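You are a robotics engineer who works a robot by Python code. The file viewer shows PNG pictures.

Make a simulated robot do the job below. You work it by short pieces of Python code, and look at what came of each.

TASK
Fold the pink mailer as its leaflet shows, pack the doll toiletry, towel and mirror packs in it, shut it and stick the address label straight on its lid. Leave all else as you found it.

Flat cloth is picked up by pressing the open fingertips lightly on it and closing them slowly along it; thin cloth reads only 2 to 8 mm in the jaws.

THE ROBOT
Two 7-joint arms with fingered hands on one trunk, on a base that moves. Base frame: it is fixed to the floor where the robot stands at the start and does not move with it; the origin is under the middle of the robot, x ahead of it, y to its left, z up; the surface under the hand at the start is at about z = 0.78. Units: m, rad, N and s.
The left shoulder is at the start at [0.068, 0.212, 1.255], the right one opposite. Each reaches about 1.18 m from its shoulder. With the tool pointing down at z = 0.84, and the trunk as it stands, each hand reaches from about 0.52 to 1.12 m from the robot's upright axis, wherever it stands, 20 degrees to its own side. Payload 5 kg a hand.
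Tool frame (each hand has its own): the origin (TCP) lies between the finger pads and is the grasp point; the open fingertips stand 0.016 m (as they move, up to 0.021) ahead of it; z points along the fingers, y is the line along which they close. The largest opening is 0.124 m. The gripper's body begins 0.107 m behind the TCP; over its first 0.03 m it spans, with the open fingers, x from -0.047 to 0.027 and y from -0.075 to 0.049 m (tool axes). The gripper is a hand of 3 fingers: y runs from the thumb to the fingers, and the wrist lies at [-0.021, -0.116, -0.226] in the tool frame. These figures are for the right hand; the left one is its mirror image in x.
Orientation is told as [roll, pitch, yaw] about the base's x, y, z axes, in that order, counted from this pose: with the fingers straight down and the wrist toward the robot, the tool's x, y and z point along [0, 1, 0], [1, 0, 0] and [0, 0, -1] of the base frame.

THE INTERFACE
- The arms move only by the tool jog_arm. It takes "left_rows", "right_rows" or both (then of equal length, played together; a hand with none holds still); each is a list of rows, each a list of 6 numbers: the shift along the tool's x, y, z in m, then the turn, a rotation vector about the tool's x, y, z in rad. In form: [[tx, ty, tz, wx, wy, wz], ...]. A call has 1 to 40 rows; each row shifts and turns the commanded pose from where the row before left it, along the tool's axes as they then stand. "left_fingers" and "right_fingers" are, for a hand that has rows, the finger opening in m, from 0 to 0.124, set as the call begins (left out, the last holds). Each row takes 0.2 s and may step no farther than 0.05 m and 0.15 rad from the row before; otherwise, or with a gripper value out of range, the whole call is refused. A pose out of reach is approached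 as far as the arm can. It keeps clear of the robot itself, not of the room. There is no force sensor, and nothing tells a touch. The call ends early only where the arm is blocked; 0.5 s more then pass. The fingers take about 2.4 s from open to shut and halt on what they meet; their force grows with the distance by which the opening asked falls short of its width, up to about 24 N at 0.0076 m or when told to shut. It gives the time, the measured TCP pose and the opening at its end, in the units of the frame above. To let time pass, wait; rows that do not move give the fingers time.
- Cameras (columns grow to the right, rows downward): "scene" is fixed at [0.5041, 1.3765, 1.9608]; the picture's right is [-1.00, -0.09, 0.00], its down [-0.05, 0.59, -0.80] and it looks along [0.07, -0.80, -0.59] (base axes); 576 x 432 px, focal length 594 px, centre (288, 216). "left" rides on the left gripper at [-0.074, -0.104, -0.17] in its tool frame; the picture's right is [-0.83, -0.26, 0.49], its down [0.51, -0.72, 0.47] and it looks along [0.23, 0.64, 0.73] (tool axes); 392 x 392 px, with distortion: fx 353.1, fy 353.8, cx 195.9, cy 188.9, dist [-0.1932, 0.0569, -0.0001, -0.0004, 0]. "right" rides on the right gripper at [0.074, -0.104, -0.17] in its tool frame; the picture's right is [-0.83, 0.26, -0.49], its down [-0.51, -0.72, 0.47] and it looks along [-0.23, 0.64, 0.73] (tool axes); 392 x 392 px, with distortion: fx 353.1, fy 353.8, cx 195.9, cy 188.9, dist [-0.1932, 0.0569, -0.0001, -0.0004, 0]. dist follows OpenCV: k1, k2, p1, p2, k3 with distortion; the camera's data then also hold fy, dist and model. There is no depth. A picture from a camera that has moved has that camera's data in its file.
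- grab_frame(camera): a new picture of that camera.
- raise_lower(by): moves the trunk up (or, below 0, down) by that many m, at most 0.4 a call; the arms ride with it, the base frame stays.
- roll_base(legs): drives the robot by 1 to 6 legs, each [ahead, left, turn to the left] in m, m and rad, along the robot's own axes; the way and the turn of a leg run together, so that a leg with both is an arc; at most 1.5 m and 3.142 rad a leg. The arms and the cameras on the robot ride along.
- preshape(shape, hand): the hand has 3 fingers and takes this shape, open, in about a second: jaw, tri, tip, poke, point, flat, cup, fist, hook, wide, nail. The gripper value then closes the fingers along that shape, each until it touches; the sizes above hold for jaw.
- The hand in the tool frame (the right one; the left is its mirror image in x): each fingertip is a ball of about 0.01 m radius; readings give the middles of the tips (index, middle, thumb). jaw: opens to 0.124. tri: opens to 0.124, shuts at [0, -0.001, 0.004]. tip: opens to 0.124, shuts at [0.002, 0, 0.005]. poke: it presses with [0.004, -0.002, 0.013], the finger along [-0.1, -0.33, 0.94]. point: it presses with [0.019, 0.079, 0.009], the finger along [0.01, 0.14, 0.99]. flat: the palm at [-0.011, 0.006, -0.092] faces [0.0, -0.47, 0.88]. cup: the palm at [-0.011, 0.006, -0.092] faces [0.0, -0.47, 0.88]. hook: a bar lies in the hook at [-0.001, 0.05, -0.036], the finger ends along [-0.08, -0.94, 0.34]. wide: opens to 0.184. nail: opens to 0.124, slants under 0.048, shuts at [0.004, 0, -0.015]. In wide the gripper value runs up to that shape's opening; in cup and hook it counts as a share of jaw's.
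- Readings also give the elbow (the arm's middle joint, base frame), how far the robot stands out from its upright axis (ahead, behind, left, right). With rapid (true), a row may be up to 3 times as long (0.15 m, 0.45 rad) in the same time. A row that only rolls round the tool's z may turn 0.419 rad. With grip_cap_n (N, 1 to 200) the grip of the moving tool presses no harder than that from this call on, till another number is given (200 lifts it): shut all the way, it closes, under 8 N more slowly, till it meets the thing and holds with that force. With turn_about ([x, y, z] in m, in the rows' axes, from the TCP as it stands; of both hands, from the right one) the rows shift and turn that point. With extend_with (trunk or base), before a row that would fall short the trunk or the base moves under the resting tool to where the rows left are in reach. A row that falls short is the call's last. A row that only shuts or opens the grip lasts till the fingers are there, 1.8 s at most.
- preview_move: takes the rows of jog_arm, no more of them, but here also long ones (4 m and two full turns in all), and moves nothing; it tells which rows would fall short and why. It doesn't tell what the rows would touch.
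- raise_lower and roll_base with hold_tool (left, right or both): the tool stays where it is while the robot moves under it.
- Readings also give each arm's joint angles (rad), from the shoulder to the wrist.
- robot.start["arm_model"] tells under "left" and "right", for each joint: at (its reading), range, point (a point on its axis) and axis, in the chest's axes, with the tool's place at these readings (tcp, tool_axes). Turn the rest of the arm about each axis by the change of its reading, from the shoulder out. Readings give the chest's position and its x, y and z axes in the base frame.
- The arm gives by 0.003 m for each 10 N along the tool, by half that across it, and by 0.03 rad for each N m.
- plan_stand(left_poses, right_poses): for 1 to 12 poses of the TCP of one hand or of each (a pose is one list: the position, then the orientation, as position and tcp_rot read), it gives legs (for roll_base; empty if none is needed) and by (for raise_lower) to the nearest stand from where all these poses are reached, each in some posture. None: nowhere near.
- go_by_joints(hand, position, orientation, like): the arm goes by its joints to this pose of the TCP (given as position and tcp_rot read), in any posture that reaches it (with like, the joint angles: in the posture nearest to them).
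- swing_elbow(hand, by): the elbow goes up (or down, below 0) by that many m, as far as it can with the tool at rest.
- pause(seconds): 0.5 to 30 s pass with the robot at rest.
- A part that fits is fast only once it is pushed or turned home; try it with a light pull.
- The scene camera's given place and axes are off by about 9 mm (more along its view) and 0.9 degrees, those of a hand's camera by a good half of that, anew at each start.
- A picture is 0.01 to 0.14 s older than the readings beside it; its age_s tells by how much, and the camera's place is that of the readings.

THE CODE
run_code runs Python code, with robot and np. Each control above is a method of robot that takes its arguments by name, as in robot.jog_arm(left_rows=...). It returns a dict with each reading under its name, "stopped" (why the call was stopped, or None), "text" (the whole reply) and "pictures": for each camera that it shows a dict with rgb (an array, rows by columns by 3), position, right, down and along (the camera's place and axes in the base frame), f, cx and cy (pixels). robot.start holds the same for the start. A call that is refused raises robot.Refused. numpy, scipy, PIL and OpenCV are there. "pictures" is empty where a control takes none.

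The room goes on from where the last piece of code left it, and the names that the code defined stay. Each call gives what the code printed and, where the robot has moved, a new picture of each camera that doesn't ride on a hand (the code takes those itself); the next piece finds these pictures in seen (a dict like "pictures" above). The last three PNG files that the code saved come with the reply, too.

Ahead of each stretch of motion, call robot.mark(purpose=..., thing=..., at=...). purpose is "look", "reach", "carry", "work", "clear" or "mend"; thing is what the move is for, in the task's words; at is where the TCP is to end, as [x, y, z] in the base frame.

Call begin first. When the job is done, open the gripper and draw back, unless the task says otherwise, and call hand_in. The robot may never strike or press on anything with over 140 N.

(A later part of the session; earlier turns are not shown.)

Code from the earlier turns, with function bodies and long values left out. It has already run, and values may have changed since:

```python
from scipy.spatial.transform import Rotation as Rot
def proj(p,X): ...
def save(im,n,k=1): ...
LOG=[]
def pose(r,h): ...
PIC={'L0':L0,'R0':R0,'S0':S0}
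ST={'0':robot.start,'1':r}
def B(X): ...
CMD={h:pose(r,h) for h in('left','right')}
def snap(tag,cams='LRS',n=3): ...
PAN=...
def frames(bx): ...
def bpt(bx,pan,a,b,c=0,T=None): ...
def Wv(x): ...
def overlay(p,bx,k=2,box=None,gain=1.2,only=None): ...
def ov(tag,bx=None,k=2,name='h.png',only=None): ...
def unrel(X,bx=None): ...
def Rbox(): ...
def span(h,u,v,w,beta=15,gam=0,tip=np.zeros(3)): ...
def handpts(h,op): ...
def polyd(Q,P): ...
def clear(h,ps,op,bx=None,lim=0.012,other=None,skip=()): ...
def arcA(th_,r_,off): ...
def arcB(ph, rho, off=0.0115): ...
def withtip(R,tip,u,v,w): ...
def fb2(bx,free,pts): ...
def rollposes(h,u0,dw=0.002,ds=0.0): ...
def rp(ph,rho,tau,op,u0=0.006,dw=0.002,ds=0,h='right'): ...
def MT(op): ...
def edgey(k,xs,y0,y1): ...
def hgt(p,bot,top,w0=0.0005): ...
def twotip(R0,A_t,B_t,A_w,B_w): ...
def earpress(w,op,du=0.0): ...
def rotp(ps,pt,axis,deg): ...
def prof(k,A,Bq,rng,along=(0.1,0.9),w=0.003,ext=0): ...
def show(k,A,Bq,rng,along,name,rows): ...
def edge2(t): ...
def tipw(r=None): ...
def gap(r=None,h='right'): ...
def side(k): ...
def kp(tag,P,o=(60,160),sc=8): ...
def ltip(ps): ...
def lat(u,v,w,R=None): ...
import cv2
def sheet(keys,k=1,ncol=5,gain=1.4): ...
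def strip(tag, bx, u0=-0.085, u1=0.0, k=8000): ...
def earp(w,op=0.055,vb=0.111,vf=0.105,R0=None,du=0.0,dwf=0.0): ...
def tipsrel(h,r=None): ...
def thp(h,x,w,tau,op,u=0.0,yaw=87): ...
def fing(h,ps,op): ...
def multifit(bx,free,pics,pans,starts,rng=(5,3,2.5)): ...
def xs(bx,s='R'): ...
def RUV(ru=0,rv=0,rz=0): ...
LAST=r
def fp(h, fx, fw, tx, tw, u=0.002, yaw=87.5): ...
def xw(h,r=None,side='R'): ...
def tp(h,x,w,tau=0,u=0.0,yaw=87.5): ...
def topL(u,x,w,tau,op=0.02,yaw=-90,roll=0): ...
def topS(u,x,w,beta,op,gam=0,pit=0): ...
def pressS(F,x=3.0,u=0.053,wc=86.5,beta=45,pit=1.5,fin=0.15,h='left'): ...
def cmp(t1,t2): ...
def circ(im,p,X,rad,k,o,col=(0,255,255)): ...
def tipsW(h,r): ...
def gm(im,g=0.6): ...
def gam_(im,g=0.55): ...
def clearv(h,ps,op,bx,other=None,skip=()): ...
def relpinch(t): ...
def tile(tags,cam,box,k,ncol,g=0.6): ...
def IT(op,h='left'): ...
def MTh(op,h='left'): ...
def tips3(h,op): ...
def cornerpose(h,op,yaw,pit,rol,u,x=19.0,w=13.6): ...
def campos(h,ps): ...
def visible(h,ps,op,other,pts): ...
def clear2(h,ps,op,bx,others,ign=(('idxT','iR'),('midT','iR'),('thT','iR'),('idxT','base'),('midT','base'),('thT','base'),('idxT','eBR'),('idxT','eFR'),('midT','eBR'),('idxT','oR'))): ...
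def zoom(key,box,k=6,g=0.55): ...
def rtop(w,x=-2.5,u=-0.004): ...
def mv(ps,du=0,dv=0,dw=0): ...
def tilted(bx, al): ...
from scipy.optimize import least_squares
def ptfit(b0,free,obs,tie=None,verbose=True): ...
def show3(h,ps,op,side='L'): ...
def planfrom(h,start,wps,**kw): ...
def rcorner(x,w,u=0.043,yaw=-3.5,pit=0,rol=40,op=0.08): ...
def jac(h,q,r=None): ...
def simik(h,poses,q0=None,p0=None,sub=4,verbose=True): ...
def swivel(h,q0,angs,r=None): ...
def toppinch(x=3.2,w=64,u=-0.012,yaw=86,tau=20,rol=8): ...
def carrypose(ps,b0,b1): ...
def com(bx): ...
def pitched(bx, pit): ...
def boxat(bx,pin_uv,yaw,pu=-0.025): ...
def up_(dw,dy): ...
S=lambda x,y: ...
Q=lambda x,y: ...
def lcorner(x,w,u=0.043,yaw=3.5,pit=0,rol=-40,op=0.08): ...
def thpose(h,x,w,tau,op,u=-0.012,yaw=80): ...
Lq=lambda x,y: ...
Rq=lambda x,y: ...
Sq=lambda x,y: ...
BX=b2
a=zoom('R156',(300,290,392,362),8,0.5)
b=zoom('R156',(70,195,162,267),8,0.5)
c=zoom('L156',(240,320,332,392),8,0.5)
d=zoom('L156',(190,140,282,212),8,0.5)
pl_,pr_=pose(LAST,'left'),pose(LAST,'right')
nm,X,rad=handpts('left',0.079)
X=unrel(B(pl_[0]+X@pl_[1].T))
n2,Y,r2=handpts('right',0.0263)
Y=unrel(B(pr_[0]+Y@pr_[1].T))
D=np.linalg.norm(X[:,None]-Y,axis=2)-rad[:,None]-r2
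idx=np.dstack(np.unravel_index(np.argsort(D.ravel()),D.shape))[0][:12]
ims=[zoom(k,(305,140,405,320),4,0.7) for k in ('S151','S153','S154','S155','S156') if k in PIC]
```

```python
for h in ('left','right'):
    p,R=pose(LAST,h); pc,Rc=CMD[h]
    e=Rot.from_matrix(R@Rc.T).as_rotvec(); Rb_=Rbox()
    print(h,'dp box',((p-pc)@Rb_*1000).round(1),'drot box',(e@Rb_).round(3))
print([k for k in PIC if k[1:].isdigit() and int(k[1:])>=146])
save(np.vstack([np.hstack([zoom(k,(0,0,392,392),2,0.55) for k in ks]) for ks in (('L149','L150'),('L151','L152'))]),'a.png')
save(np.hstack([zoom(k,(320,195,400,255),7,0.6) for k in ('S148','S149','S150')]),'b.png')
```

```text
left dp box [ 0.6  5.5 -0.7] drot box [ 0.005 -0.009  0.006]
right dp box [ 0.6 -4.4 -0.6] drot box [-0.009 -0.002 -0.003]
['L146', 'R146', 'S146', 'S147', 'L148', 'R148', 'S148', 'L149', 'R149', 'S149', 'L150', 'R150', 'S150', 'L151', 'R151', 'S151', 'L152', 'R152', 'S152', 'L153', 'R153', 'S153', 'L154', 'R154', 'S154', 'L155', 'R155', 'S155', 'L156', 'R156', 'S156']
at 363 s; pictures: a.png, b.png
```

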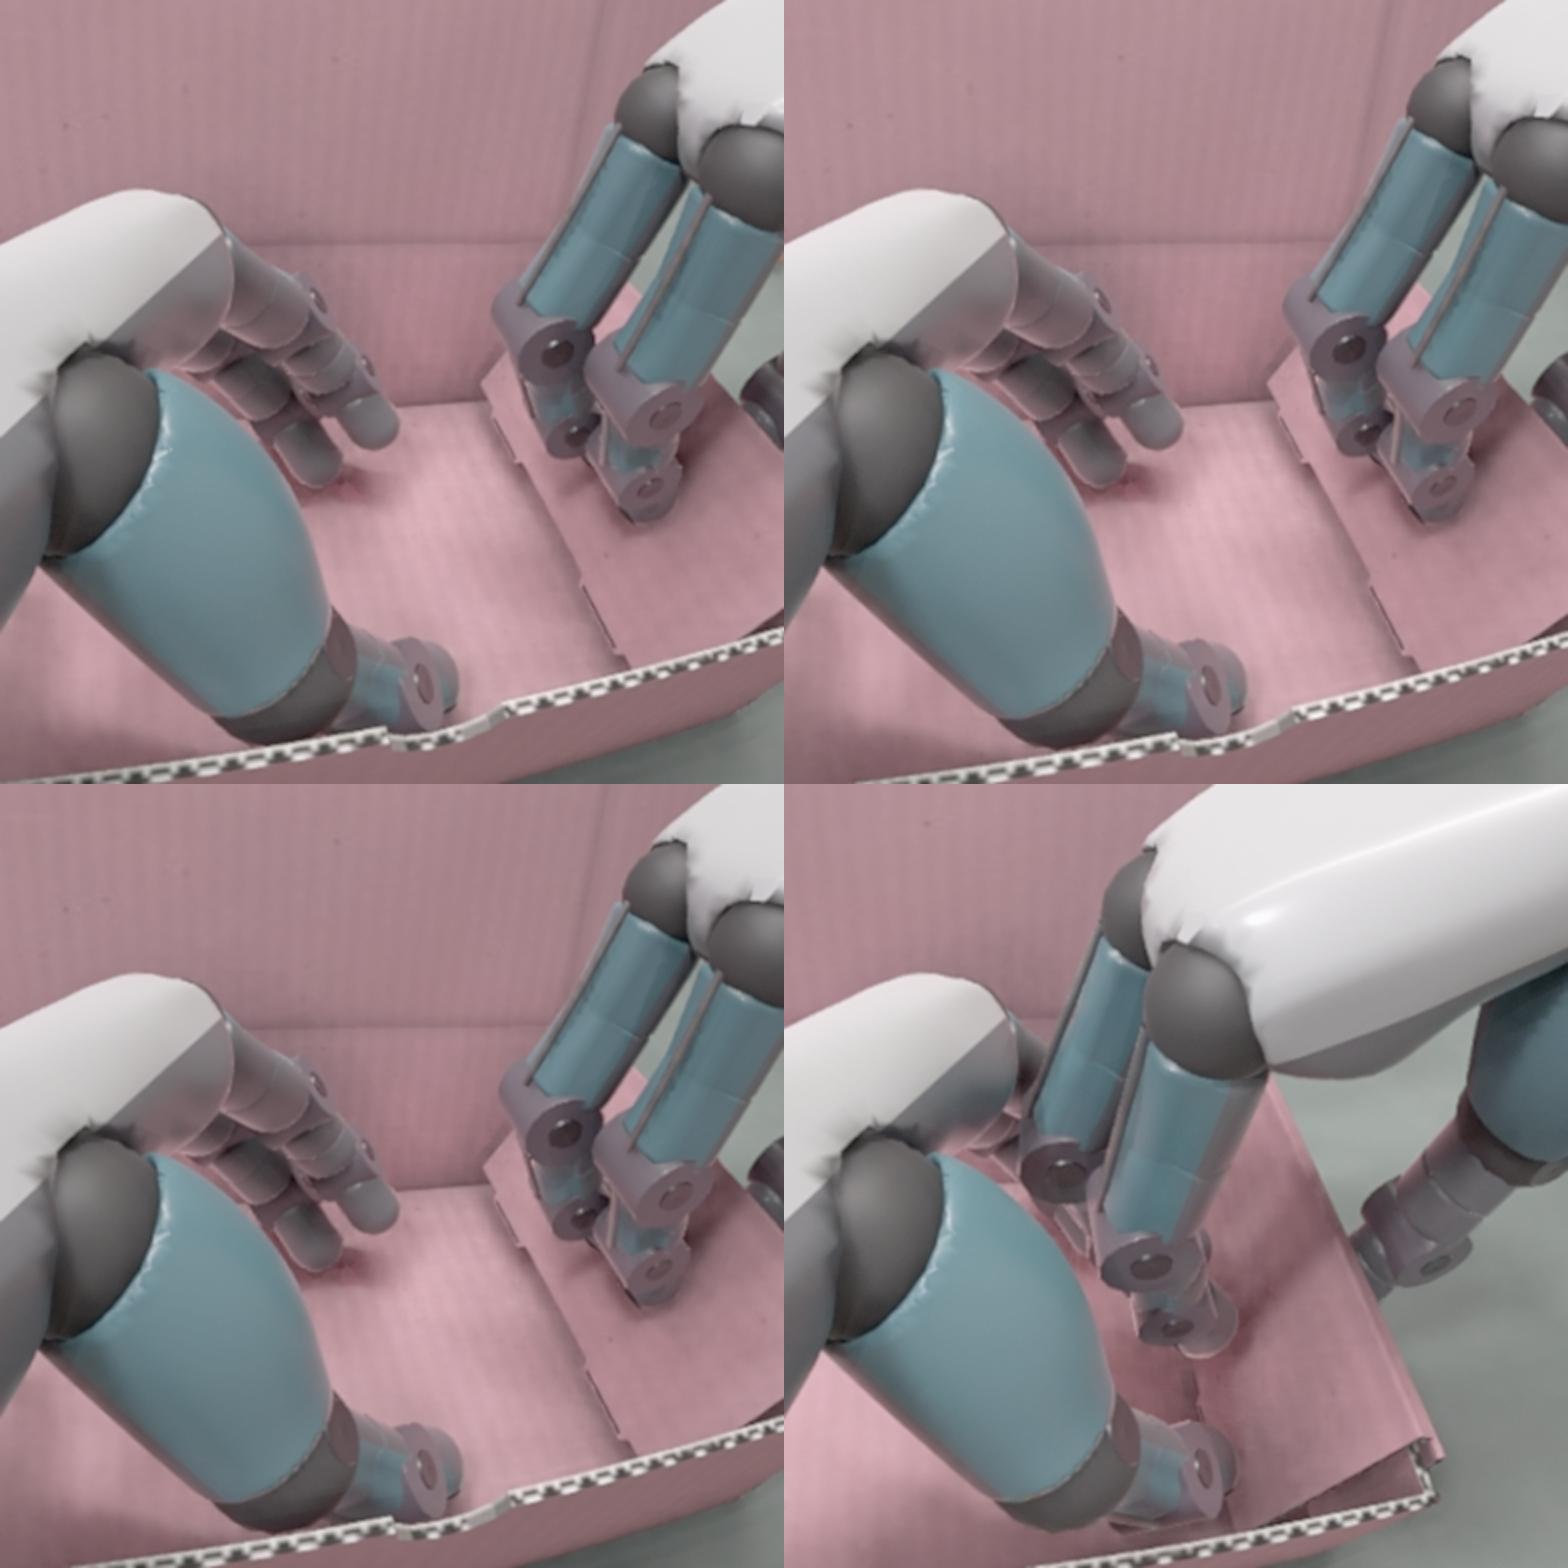

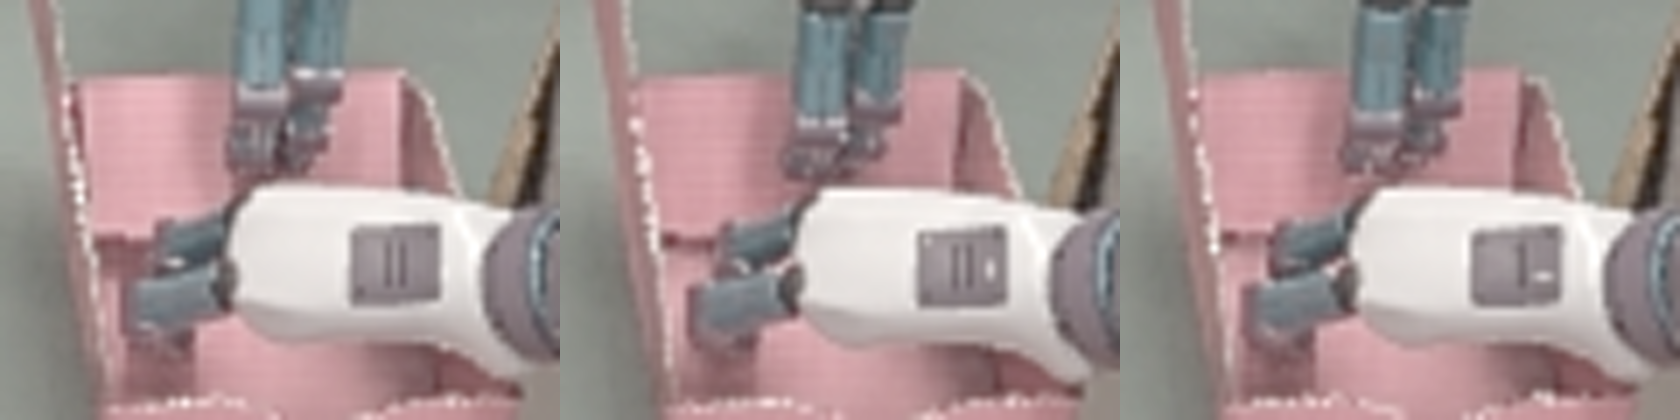

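```python
a=zoom('L151',(225,160,335,350),6,0.5); b=zoom('L156',(140,220,250,392),6,0.4)
b=np.vstack([b,np.zeros((a.shape[0]-b.shape[0],b.shape[1],3),b.dtype)])
save(np.hstack([a,b]),'a.png')
```

```text
at 363 s; pictures: a.png
```

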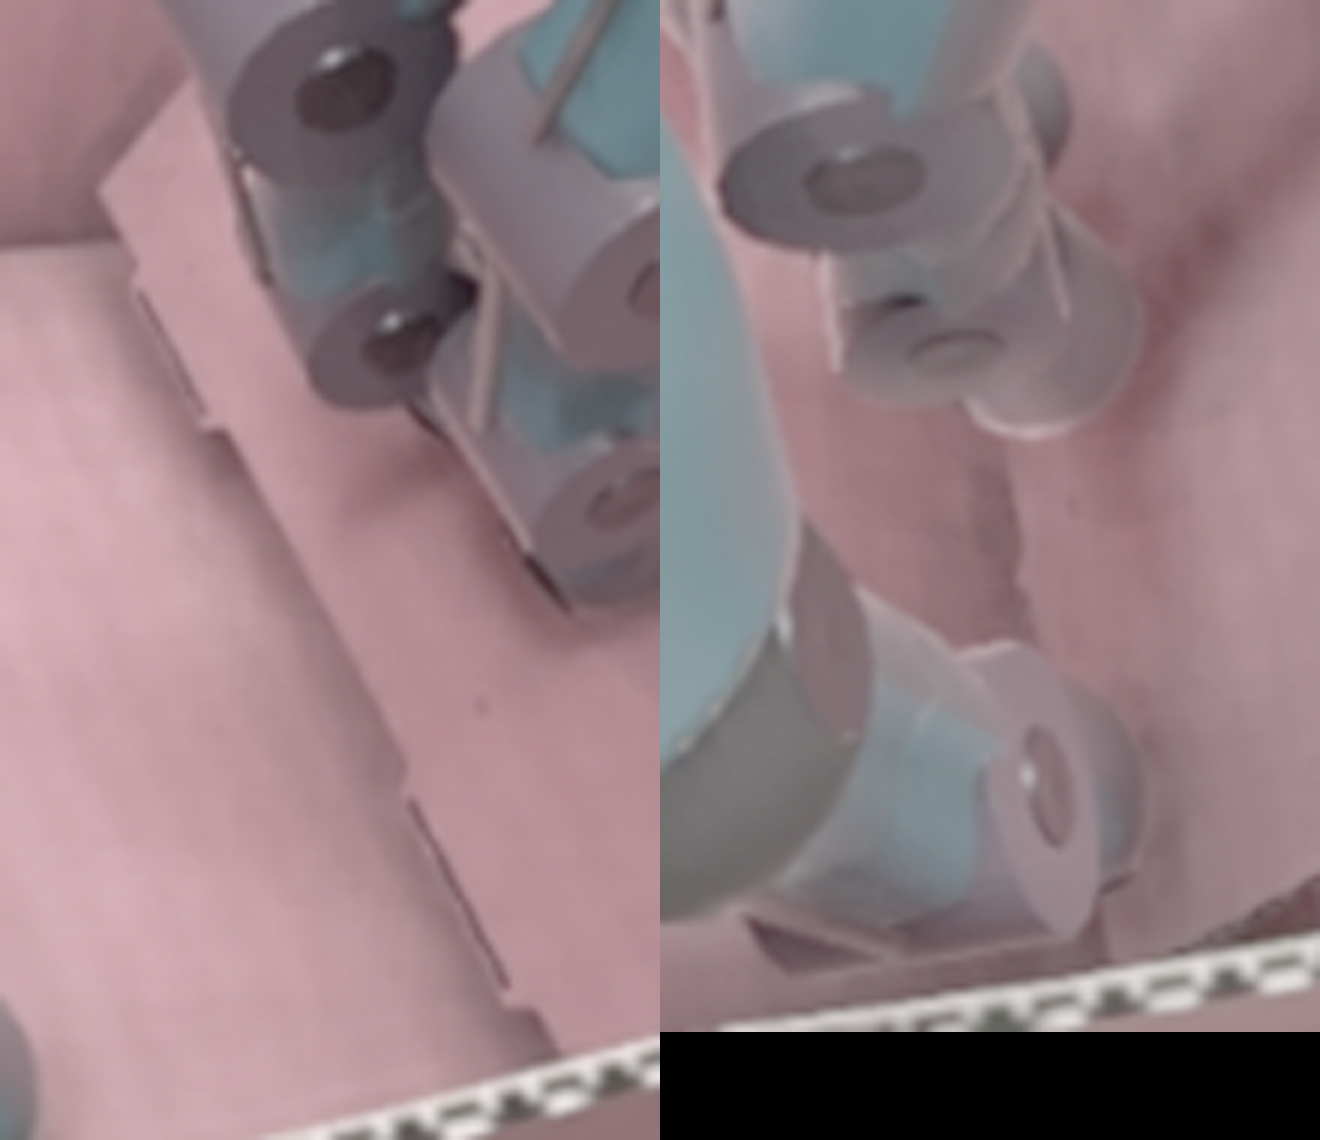

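```python
save(np.hstack([zoom(k,(200,140,360,360),3,0.5) for k in ('L148','L149','L151')]),'a.png')
ks=[k for k in PIC if k[0]=='L' and k[1:].isdigit() and 104<=int(k[1:])<=132]
print(ks)
ims=[]
for k in ks:
    im=zoom(k,(0,0,392,392),1,0.55).copy(); cv2.putText(im,k,(5,20),0,0.7,(255,255,0),2); ims.append(im)
while len(ims)%5: ims.append(np.zeros_like(ims[0]))
save(np.vstack([np.hstack(ims[i:i+5]) for i in range(0,len(ims),5)]),'b.png')
```

```text
['L104', 'L105', 'L106', 'L107', 'L108', 'L109', 'L110', 'L111', 'L112', 'L113', 'L114', 'L115', 'L116', 'L117', 'L118', 'L119', 'L120', 'L121', 'L122', 'L123', 'L124', 'L125', 'L126', 'L127', 'L128', 'L129', 'L130', 'L131', 'L132']
at 363 s; pictures: a.png
```

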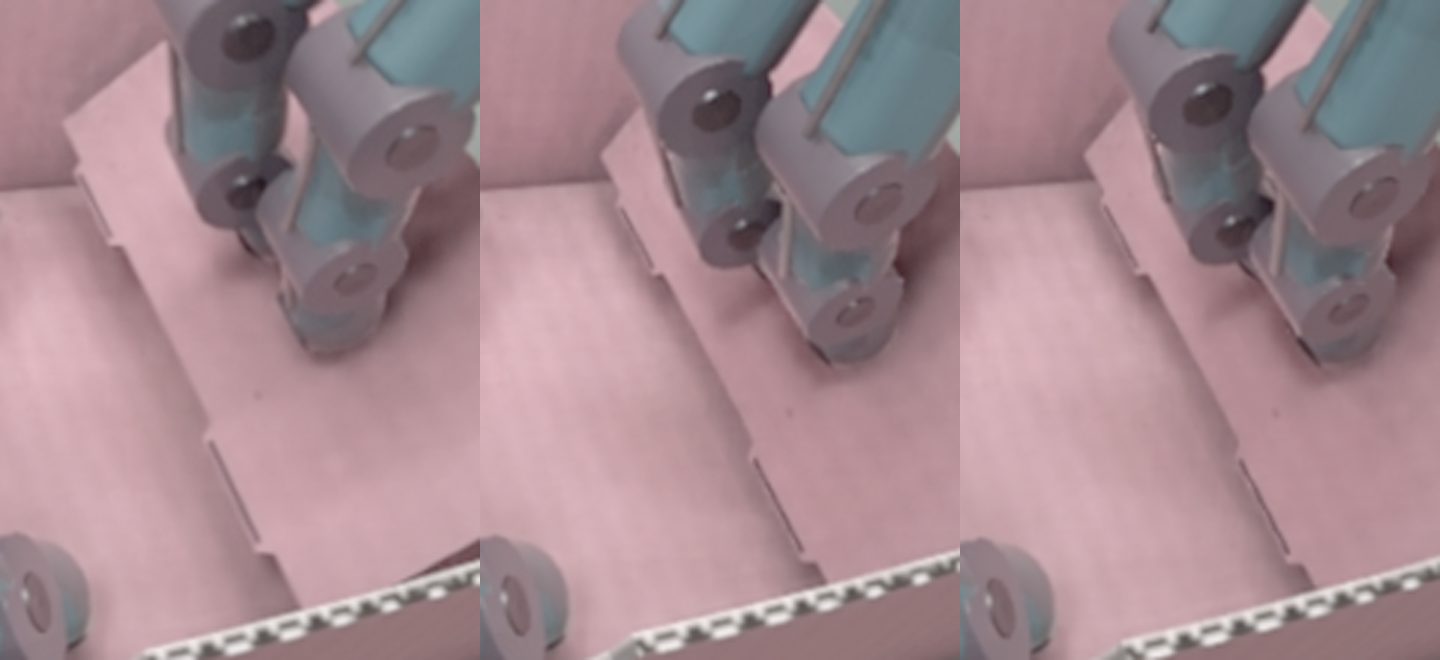

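```python
print({k:PAN[k][2] for k in ('oR','bR','front')})
def bpo(b,pan,a,c,n,T):
    R,t=T[pan]; return bpt(b,pan,a,c,T=T)+R[:,2]*n
def ptfit2(b0,free,obs,prior={}):
    def mk(x): return dict(b0,**dict(zip(free,x)))
    def f(x):
        b=mk(x); T=frames(b)
        r=[proj(PIC[k],Wv(bpo(b,pan,a,c,n,T)))-np.array([px,py]) for k,pan,a,c,n,px,py in obs]
        return np.concatenate(r+[[(b[k]-m)/s] for k,(m,s) in prior.items()])
    s=least_squares(f,[b0.get(k,0) for k in free],x_scale=[0.001 if k in('u','v','w') else 1 for k in free],loss='soft_l1')
    print({k:round(v,4) for k,v in zip(free,s.x)},np.round(f(s.x)[:2*len(obs)].reshape(-1,2),1).tolist())
    return mk(s.x)
T=frames(BX); print('normal of oR (box)',T['oR'][0][:,2].round(2),'iR',T['iR'][0][:,2].round(2))
obs=[('R156','oR',-0.076,-0.1885,-0.0009,103,225.5),('R156','bR',-0.073,-0.1885,-0.0013,112.4,228.5),('R156','bR',-0.073,-0.19555,-0.0013,118,215.8),
('R156','oR',-0.076,-0.116,-0.0013,74,270.5),('R156','eFR',-0.147,-0.1135,0,94,216.5),
('R156','bR',0.073,-0.19555,-0.0013,337.5,320.6),('R156','oR',0.076,-0.1885,-0.0009,337.5,334),
('L156','oR',-0.076,-0.1885,-0.0009,311.3,348),('L156','bR',-0.073,-0.1885,-0.0013,306,340),('L156','iR',-0.073,-0.19555,-0.0013,296.5,339.5),
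('L156','eFR',-0.147,-0.1135,0,304.4,367.4),('L156','iR',-0.0702,-0.26505,-0.0013,215.8,380.3),('L156','iR',-0.026,-0.26505,-0.0013,200.5,312.5)]
b=ptfit2(BX,['u','v','yaw','oR','bR','iR','front'],obs)
T=frames(b)
for a,c in((-0.04,-0.26955),(0,-0.26505),(0,-0.19555)):
    X=bpt(b,'iR',a,c,T=T); print(X.round(4))
BN=b
ov('156',b,only=('oR','bR','iR','front','eFR','eBR','back'))
```

```text
{'oR': [(-0.0775, -0.116), (-0.0775, -0.1885), (0.0775, -0.1885), (0.0775, -0.116)], 'bR': [(-0.0735, -0.1885), (-0.073, -0.19555), (0.073, -0.19555), (0.0735, -0.1885)], 'front': [(-0.076, -0.113), (-0.1495, -0.113), (-0.1495, -0.01), (-0.141, -0.006), (-0.141, 0.006), (-0.1495, 0.01), (-0.1495, 0.113), (-0.076, 0.113)]}
normal of oR (box) [-0.42  0.91  0.01] iR [ 0.39 -0.84 -0.38]
{'u': np.float64(-0.1241), 'v': np.float64(0.0067), 'yaw': np.float64(23.9946), 'oR': np.float64(90.0122), 'bR': np.float64(50.9962), 'iR': np.float64(110.6588), 'front': np.float64(83.7094)} [[4.1, 1.4], [1.0, 0.3], [2.4, 0.0], [0.2, 0.3], [1.5, -1.4], [-0.2, 0.8], [-3.9, -0.8], [-1.0, 0.2], [2.7, 0.9], [0.1, 1.0], [2.0, 0.1], [-0.3, 3.7], [0.4, -0.5]]
[-0.1252 -0.0892  0.0089]
[-0.0881 -0.0742  0.0132]
[-0.0792 -0.0942  0.0791]
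at 363 s; pictures: h.png
```

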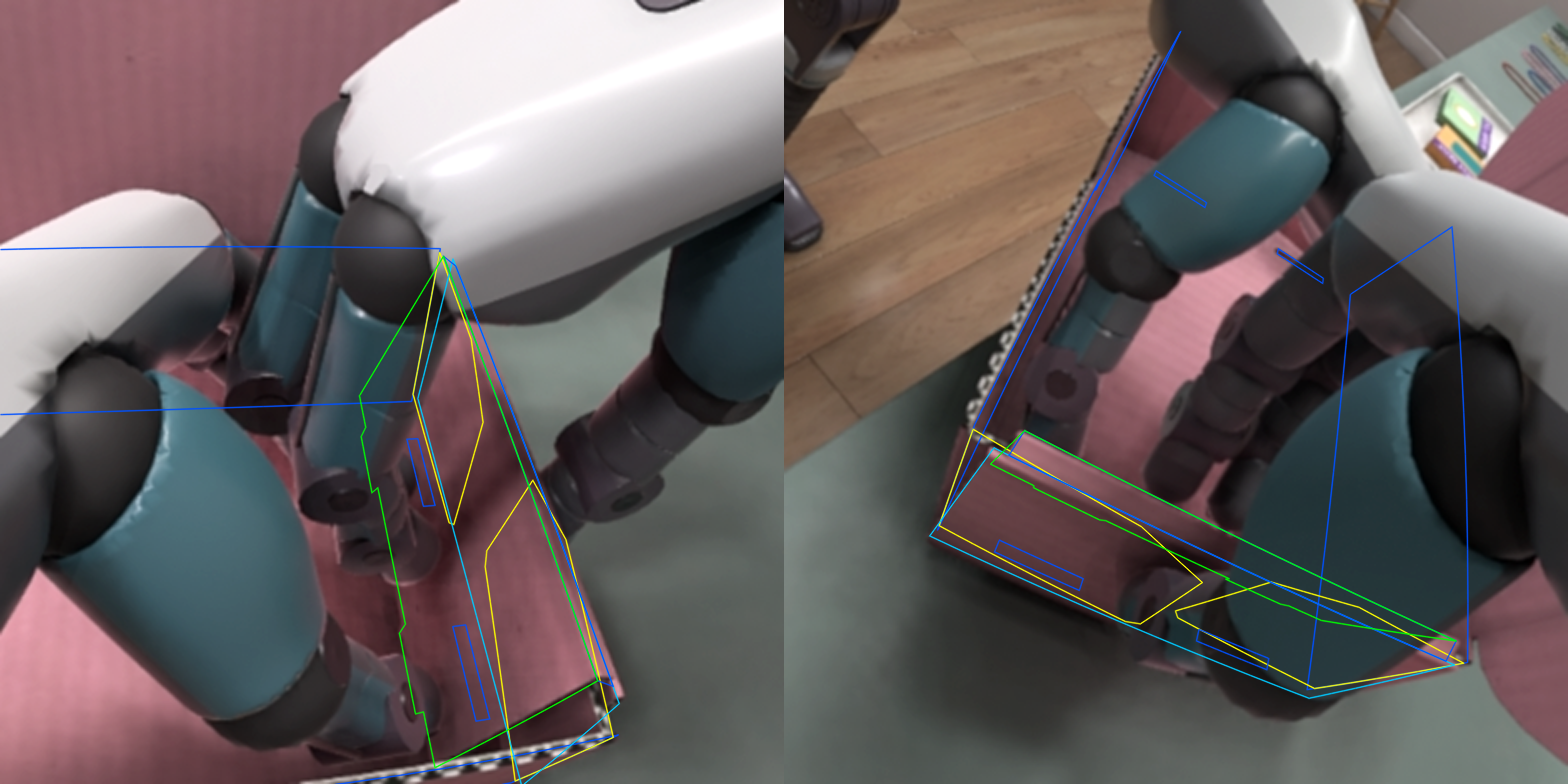

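```python
obs=[(k,p,(np.sign(a)*0.0775 if p=='oR' else (np.sign(a)*0.0735 if (p=='bR' and c==-0.1885) else a)),c,n,x,y) for k,p,a,c,n,x,y in obs]
b=ptfit2(BX,['u','v','yaw','oR','bR','iR','front'],obs); BN=b
print([k for k in PIC if k[0]=='R' and k[1:].isdigit() and 104<=int(k[1:])<=150])
ks=['R108','R110','R112','R114','R124','R125','R129','R131','R149','R151']
ims=[]
for k in ks:
    im=zoom(k,(0,0,392,392),1,0.55).copy(); cv2.putText(im,k,(5,20),0,0.7,(255,255,0),2); ims.append(im)
save(np.vstack([np.hstack(ims[i:i+5]) for i in range(0,len(ims),5)]),'b.png')
ims=[]
for k in ks:
    k='L'+k[1:]
    im=zoom(k,(0,0,392,392),1,0.55).copy(); cv2.putText(im,k,(5,20),0,0.7,(255,255,0),2); ims.append(im)
save(np.vstack([np.hstack(ims[i:i+5]) for i in range(0,len(ims),5)]),'c.png')
```

```text
{'u': np.float64(-0.124), 'v': np.float64(0.007), 'yaw': np.float64(24.1661), 'oR': np.float64(90.014), 'bR': np.float64(52.6193), 'iR': np.float64(109.2869), 'front': np.float64(83.2482)} [[2.4, 0.6], [1.2, 0.3], [3.5, 0.5], [-1.1, -0.3], [1.4, -1.2], [0.2, 0.3], [-1.6, -0.5], [-0.2, 2.2], [2.7, 0.7], [-0.6, -0.0], [2.1, 0.1], [-0.2, 2.9], [0.3, -1.1]]
['R104', 'R105', 'R106', 'R107', 'R108', 'R109', 'R110', 'R111', 'R113', 'R114', 'R115', 'R116', 'R117', 'R118', 'R119', 'R120', 'R121', 'R122', 'R123', 'R124', 'R125', 'R126', 'R127', 'R128', 'R129', 'R130', 'R131', 'R132', 'R133', 'R134', 'R135', 'R136', 'R137', 'R138', 'R139', 'R140', 'R141', 'R142', 'R143', 'R144', 'R145', 'R146', 'R148', 'R149', 'R150']
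Traceback (most recent call last):
  File "code281", line 7, in <module>
    im=zoom(k,(0,0,392,392),1,0.55).copy(); cv2.putText(im,k,(5,20),0,0.7,(255,255,0),2); ims.append(im)
       ~~~~^^^^^^^^^^^^^^^^^^^^^^^^
  File "code214", line 6, in zoom
    im=gm(PIC[key]['rgb'],g)[box[1]:box[3],box[0]:box[2]]; return np.ascontiguousarray(cv2.resize(im,None,fx=k,fy=k,interpolation=cv2.INTER_CUBIC))
          ~~~^^^^^
KeyError: 'R112'
at 363 s; pictures: none, as the robot has not moved
```

```python
ks=['R108','R110','R111','R113','R114','R125','R129','R131']
for c,nm_ in (('R','b.png'),('L','c.png')):
    ims=[]
    for k in ks:
        k=c+k[1:]
        im=zoom(k,(0,0,392,392),1.25,0.55).copy(); cv2.putText(im,k,(5,20),0,0.7,(255,255,0),2); ims.append(im)
    save(np.vstack([np.hstack(ims[i:i+4]) for i in range(0,len(ims),4)]),nm_)
for k in ks:
    r=ST[k[1:]]; print(k,r['t'],r['right_opening'],r['left_opening'])
```

```text
R108 273.2 0.119 0.0556
R110 278.7 0.0483 0.0559
R111 281.0 0.0456 0.0544
R113 283.0 0.0344 0.0553
R114 285.5 0.0216 0.0552
R125 305.8 0.0083 0.0808
R129 313.8 0.0002 0.0811
R131 316.9 0.0002 0.0806
at 363 s; pictures: b.png, c.png
```

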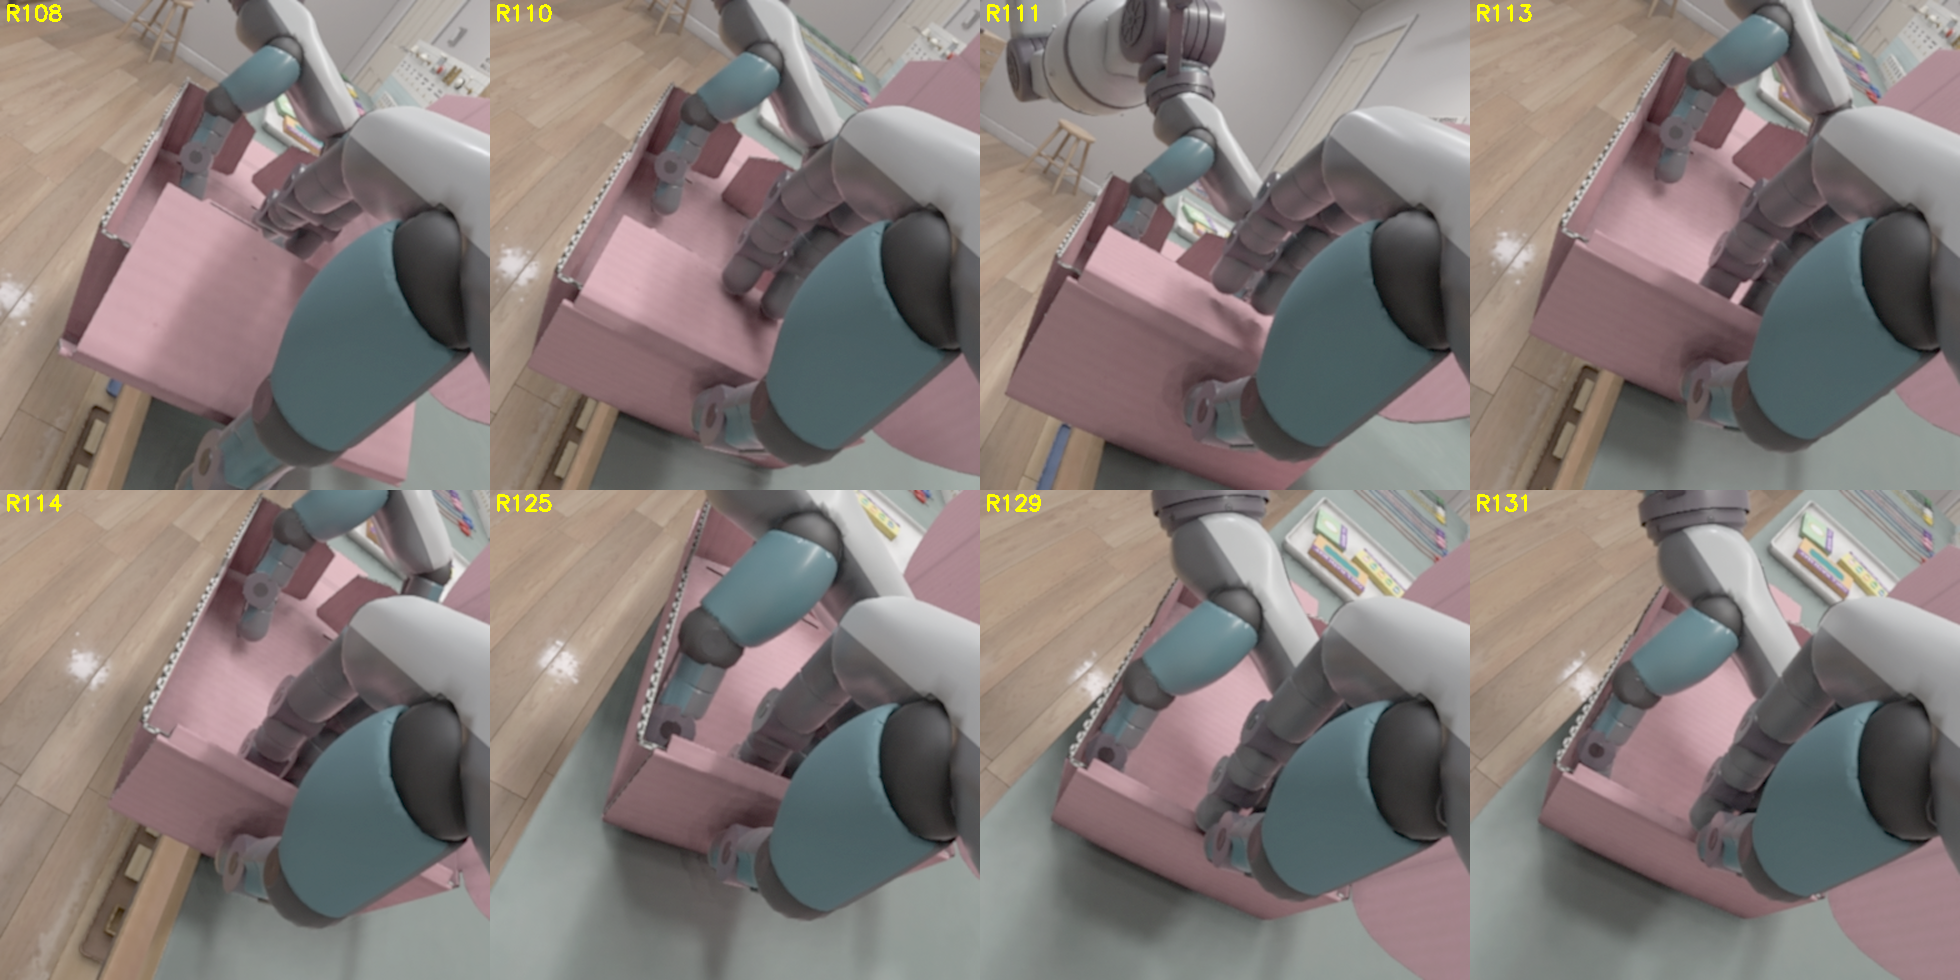

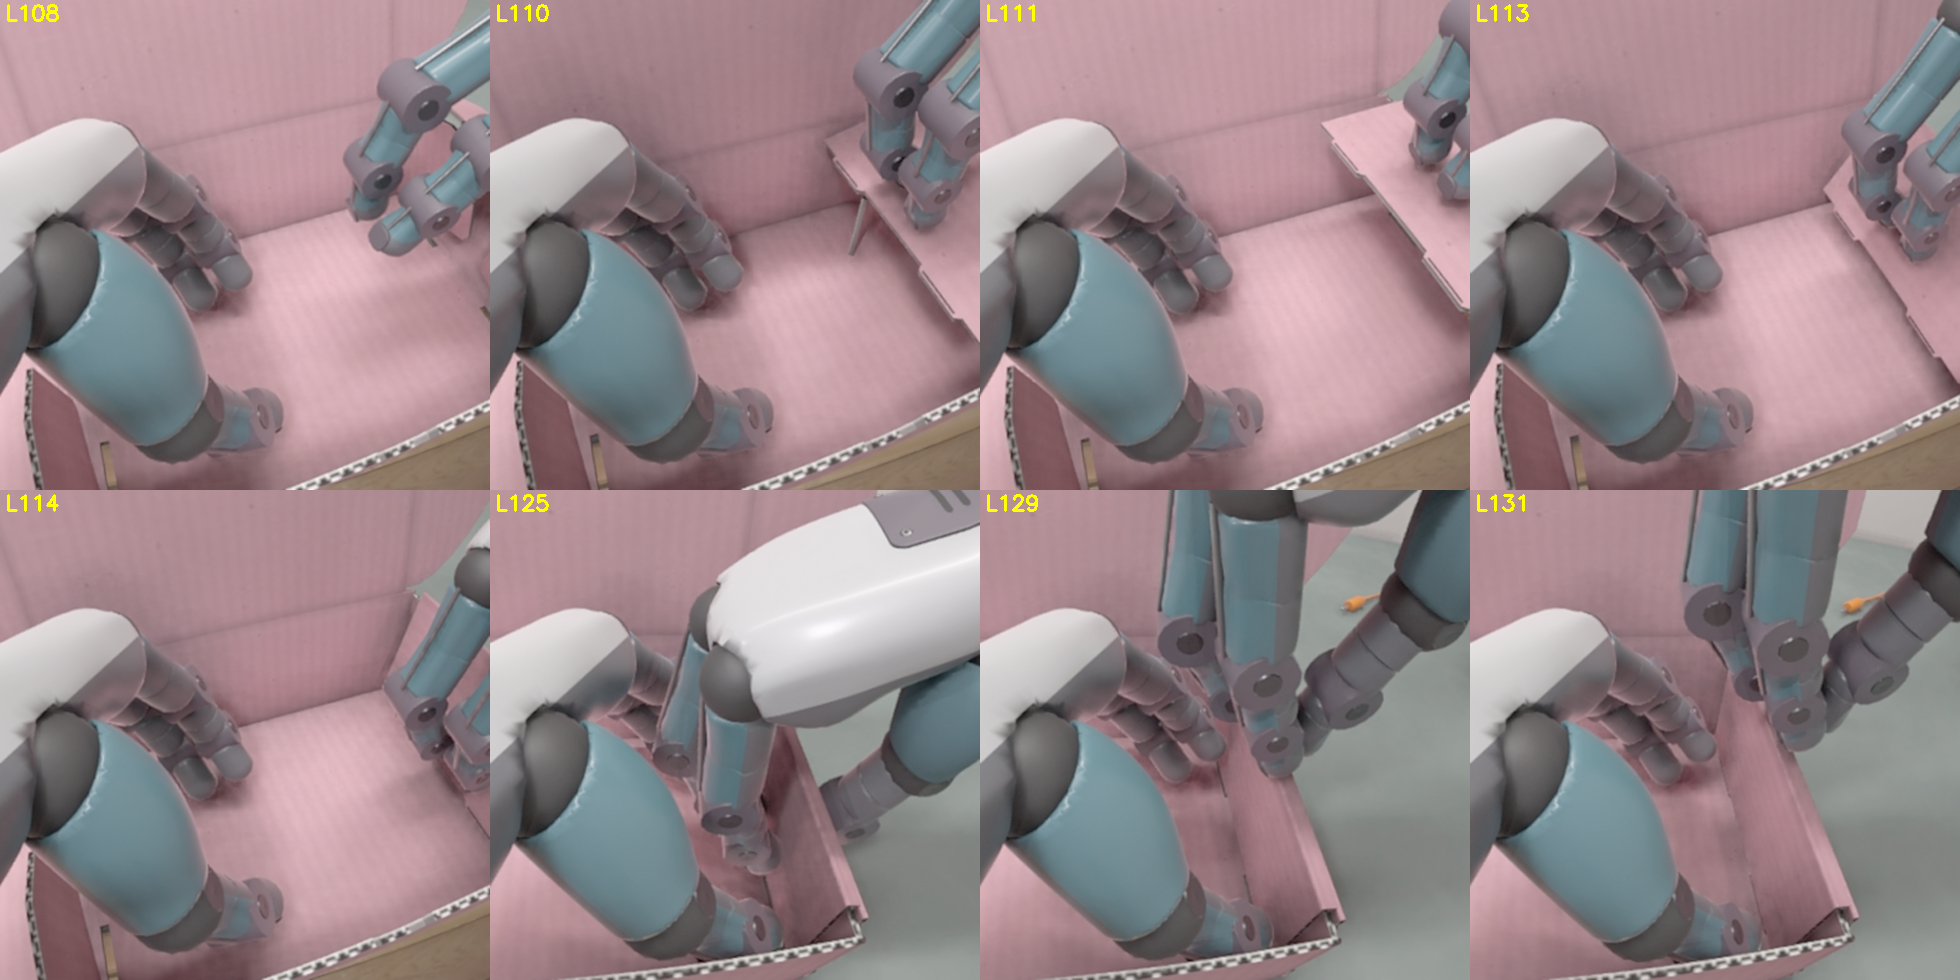

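```python
r1=np.hstack([zoom(k,b_,9,0.5) for k,b_ in (('L125',(265,315,320,375)),('L131',(265,315,320,375)),('L156',(270,320,325,380)))])
r2=np.hstack([zoom(k,b_,9,0.5) for k,b_ in (('R125',(110,175,165,235)),('R131',(55,195,110,255)),('R156',(82,195,137,255)))])
save(np.vstack([r1,r2]),'a.png')
```

```text
at 363 s; pictures: a.png
```

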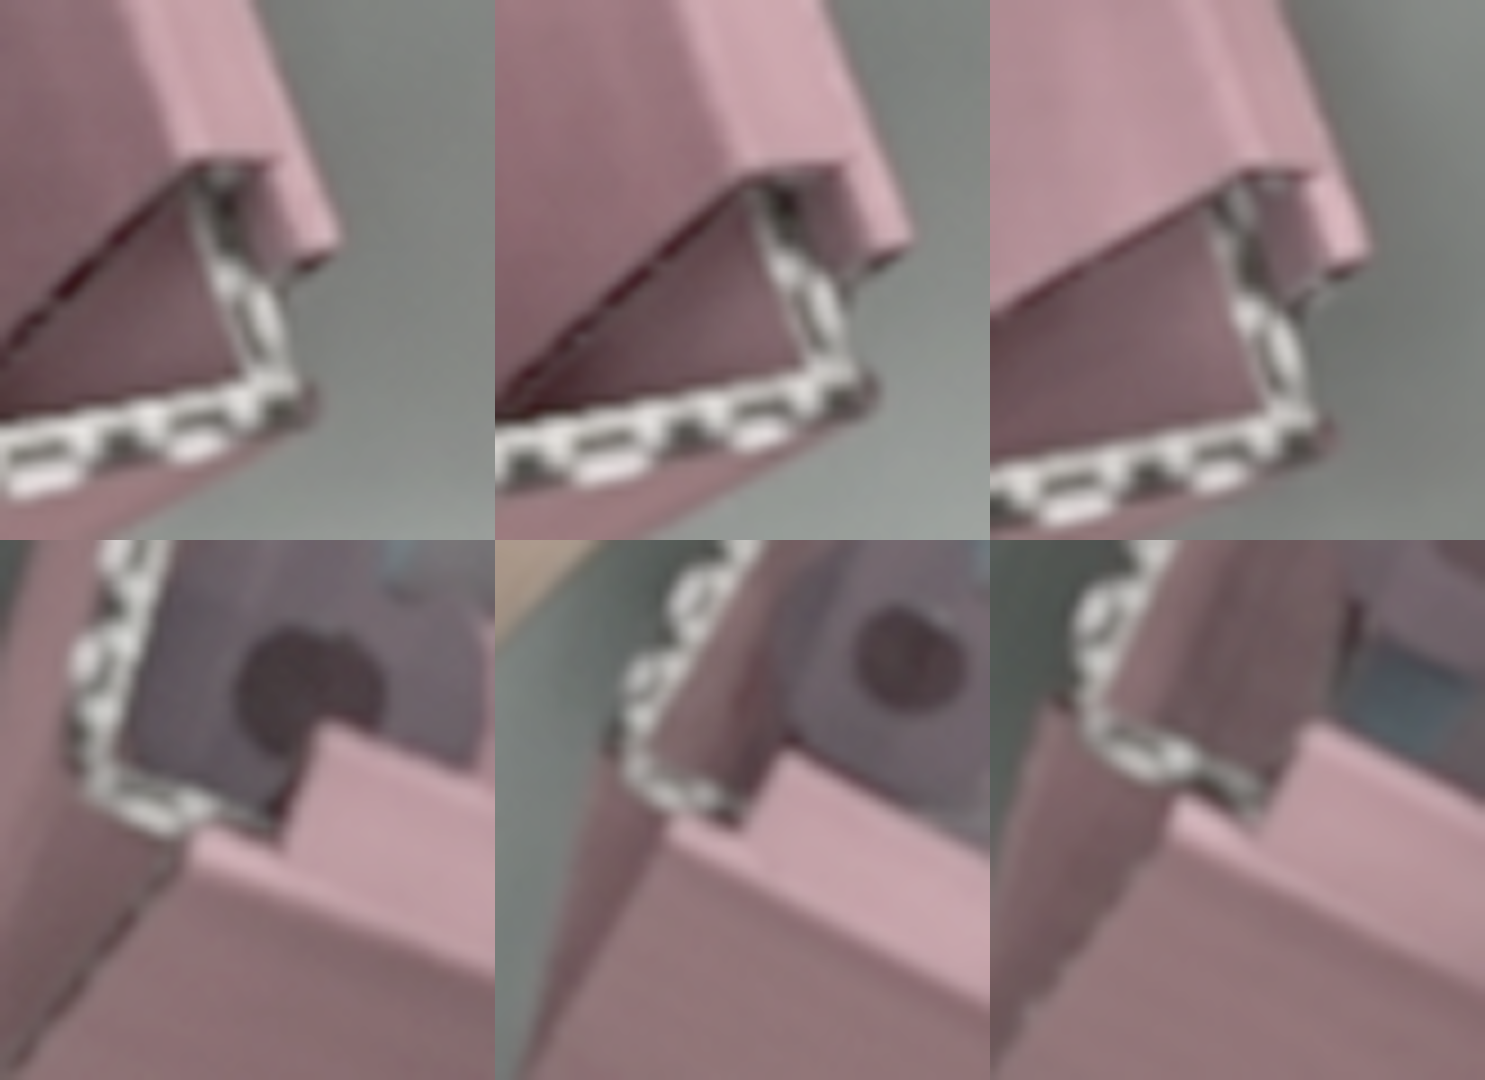

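```python
BX=dict(BN); BX['back']=83
for t in ('62','64','66','70','76'):
    r=ST[t]; p,R=pose(r,'left'); print(t,r['left_opening'],r['left_shape'],B(p).round(3),np.round(r['left_tcp_rot'],2),np.round(r['left_joint angles'],2), B(p+np.array(r['left_fingertips'])@R.T).round(3).tolist())
save(np.hstack([zoom(k,(250,130,450,330),3,0.7) for k in ('S62','S66','S76')]),'a.png')
print(PAN['wL'][2] if 'wL' in PAN else list(PAN))
for beta in (10,15,20):
  for w in (0.04,0.047,0.054):
    for v in (0.095,0.085):
      ps=span('left',0.0,v,w,beta)
      print(beta,w,v,clear('left',ps,0.184,lim=0.015),'|',show3('left',ps,0.184))
print(xw('left'),xw('right'))
```

```text
62 0.182 wide [-0.158  0.176  0.06 ] [-1.3  -0.04 -0.39] [ 0.68  0.46 -0.52  1.76  1.51 -0.61  0.37] [[-0.058, 0.178, 0.078], [-0.06, 0.181, 0.053], [-0.257, 0.208, 0.061]]
64 0.1743 wide [-0.172  0.101  0.033] [-1.31 -0.   -0.42] [ 0.7   0.36 -0.6   1.71  1.38 -0.58  0.44] [[-0.074, 0.098, 0.046], [-0.077, 0.101, 0.021], [-0.264, 0.129, 0.036]]
66 0.1718 wide [-0.173  0.101  0.033] [-1.3  -0.   -0.42] [ 0.7   0.36 -0.6   1.71  1.38 -0.58  0.44] [[-0.078, 0.097, 0.045], [-0.08, 0.1, 0.021], [-0.263, 0.127, 0.036]]
70 0.1666 wide [-0.175  0.102  0.033] [-1.3  -0.   -0.42] [ 0.69  0.37 -0.6   1.72  1.38 -0.58  0.44] [[-0.084, 0.094, 0.045], [-0.087, 0.098, 0.019], [-0.263, 0.127, 0.035]]
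76 0.1572 wide [-0.172  0.103  0.033] [-1.3  -0.   -0.42] [ 0.7   0.37 -0.6   1.72  1.39 -0.59  0.44] [[-0.085, 0.093, 0.043], [-0.088, 0.097, 0.019], [-0.259, 0.126, 0.035]]
[(0.15, 0.105), (0.153, 0.118), (0.165, 0.135), (0.185, 0.151), (0.2146, 0.1685), (0.2683, 0.1685), (0.29, 0.105)]
10 0.04 0.095 thT-eFL:5 thT-front:5 idxT-eBL:8 idxT-back:8 | [[102.0, 4.0, 52.0], [102.0, -0.0, 28.0], [-103.0, 1.0, 43.0]]
10 0.04 0.085 th-eFL:-3 th-front:-3 idx-eBL:4 idx-back:4 idx-wL:13 idxT-lid:14 | [[102.0, 14.0, 52.0], [102.0, 10.0, 28.0], [-103.0, 11.0, 43.0]]
10 0.047 0.095 thT-eFL:4 thT-front:4 idxT-eBL:7 idxT-back:7 idx-wL:11 idxT-lid:12 | [[102.0, 4.0, 59.0], [102.0, -0.0, 35.0], [-103.0, 1.0, 50.0]]
10 0.047 0.085 th-eFL:-3 th-front:-3 idx-eBL:3 idx-back:3 idx-wL:7 idxT-lid:9 | [[102.0, 14.0, 59.0], [102.0, 10.0, 35.0], [-103.0, 11.0, 50.0]]
10 0.054 0.095 thT-eFL:4 thT-front:4 idxT-eBL:6 idxT-back:6 idx-wL:6 idxT-lid:9 | [[102.0, 4.0, 66.0], [102.0, -0.0, 42.0], [-103.0, 1.0, 57.0]]
10 0.054 0.085 th-eFL:-4 th-front:-4 idx-wL:2 idx-eBL:3 idx-back:3 idxT-lid:6 | [[102.0, 14.0, 66.0], [102.0, 10.0, 42.0], [-103.0, 11.0, 57.0]]
15 0.04 0.095 th-eFL:4 th-front:4 idxT-eBL:7 idxT-back:7 idx-wL:13 | [[102.0, 5.0, 54.0], [102.0, -1.0, 29.0], [-103.0, 2.0, 45.0]]
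15 0.04 0.085 th-eFL:-3 th-front:-3 idx-eBL:3 idx-back:3 idx-wL:9 idx-lid:12 | [[102.0, 15.0, 54.0], [102.0, 9.0, 29.0], [-103.0, 12.0, 45.0]]
15 0.047 0.095 thT-eFL:4 thT-front:4 idxT-eBL:6 idxT-back:6 idx-wL:8 idxT-lid:11 | [[102.0, 5.0, 61.0], [102.0, -1.0, 36.0], [-103.0, 2.0, 52.0]]
15 0.047 0.085 th-eFL:-4 th-front:-4 idx-eBL:2 idx-back:2 idx-wL:4 idxT-lid:7 | [[102.0, 15.0, 61.0], [102.0, 9.0, 36.0], [-103.0, 12.0, 52.0]]
15 0.054 0.095 thT-eFL:3 thT-front:3 idx-wL:3 idxT-eBL:5 idxT-back:5 idxT-lid:8 | [[102.0, 5.0, 68.0], [102.0, -1.0, 43.0], [-103.0, 2.0, 59.0]]
15 0.054 0.085 th-eFL:-5 th-front:-5 idx-wL:-1 idx-back:2 idx-eBL:2 idxT-lid:5 | [[102.0, 15.0, 68.0], [102.0, 9.0, 43.0], [-103.0, 12.0, 59.0]]
20 0.04 0.095 th-eFL:3 th-front:3 idxT-eBL:6 idxT-back:6 idx-wL:10 idxT-lid:14 | [[102.0, 6.0, 55.0], [102.0, -2.0, 31.0], [-103.0, 2.0, 47.0]]
20 0.04 0.085 th-eFL:-4 th-front:-4 idx-eBL:2 idx-back:2 idx-wL:5 idx-lid:9 | [[102.0, 16.0, 55.0], [102.0, 8.0, 31.0], [-103.0, 12.0, 47.0]]
20 0.047 0.095 th-eFL:3 th-front:3 idx-wL:5 idxT-eBL:5 idxT-back:5 idxT-lid:10 | [[102.0, 6.0, 62.0], [102.0, -2.0, 38.0], [-103.0, 2.0, 54.0]]
20 0.047 0.085 th-eFL:-5 th-front:-5 idx-wL:-0 idx-eBL:1 idx-back:1 idxT-lid:6 | [[102.0, 16.0, 62.0], [102.0, 8.0, 38.0], [-103.0, 12.0, 54.0]]
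20 0.054 0.095 idx-wL:-0 thT-eFL:3 thT-front:3 idxT-back:4 idxT-eBL:4 idxT-lid:7 | [[102.0, 6.0, 69.0], [102.0, -2.0, 45.0], [-103.0, 2.0, 61.0]]
20 0.054 0.085 idx-wL:-6 th-eFL:-6 th-front:-6 idx-back:1 idx-eBL:1 idxT-lid:4 | [[102.0, 16.0, 69.0], [102.0, 8.0, 45.0], [-103.0, 12.0, 61.0]]
[[41.0, 31.0, 34.5], [40.8, 48.0, 22.3], [-56.3, 34.3, 27.8]] [[-22.5, 31.8, 52.7], [2.2, 33.7, 51.6], [-17.4, -9.7, 55.2]]
at 363 s; pictures: a.png
```

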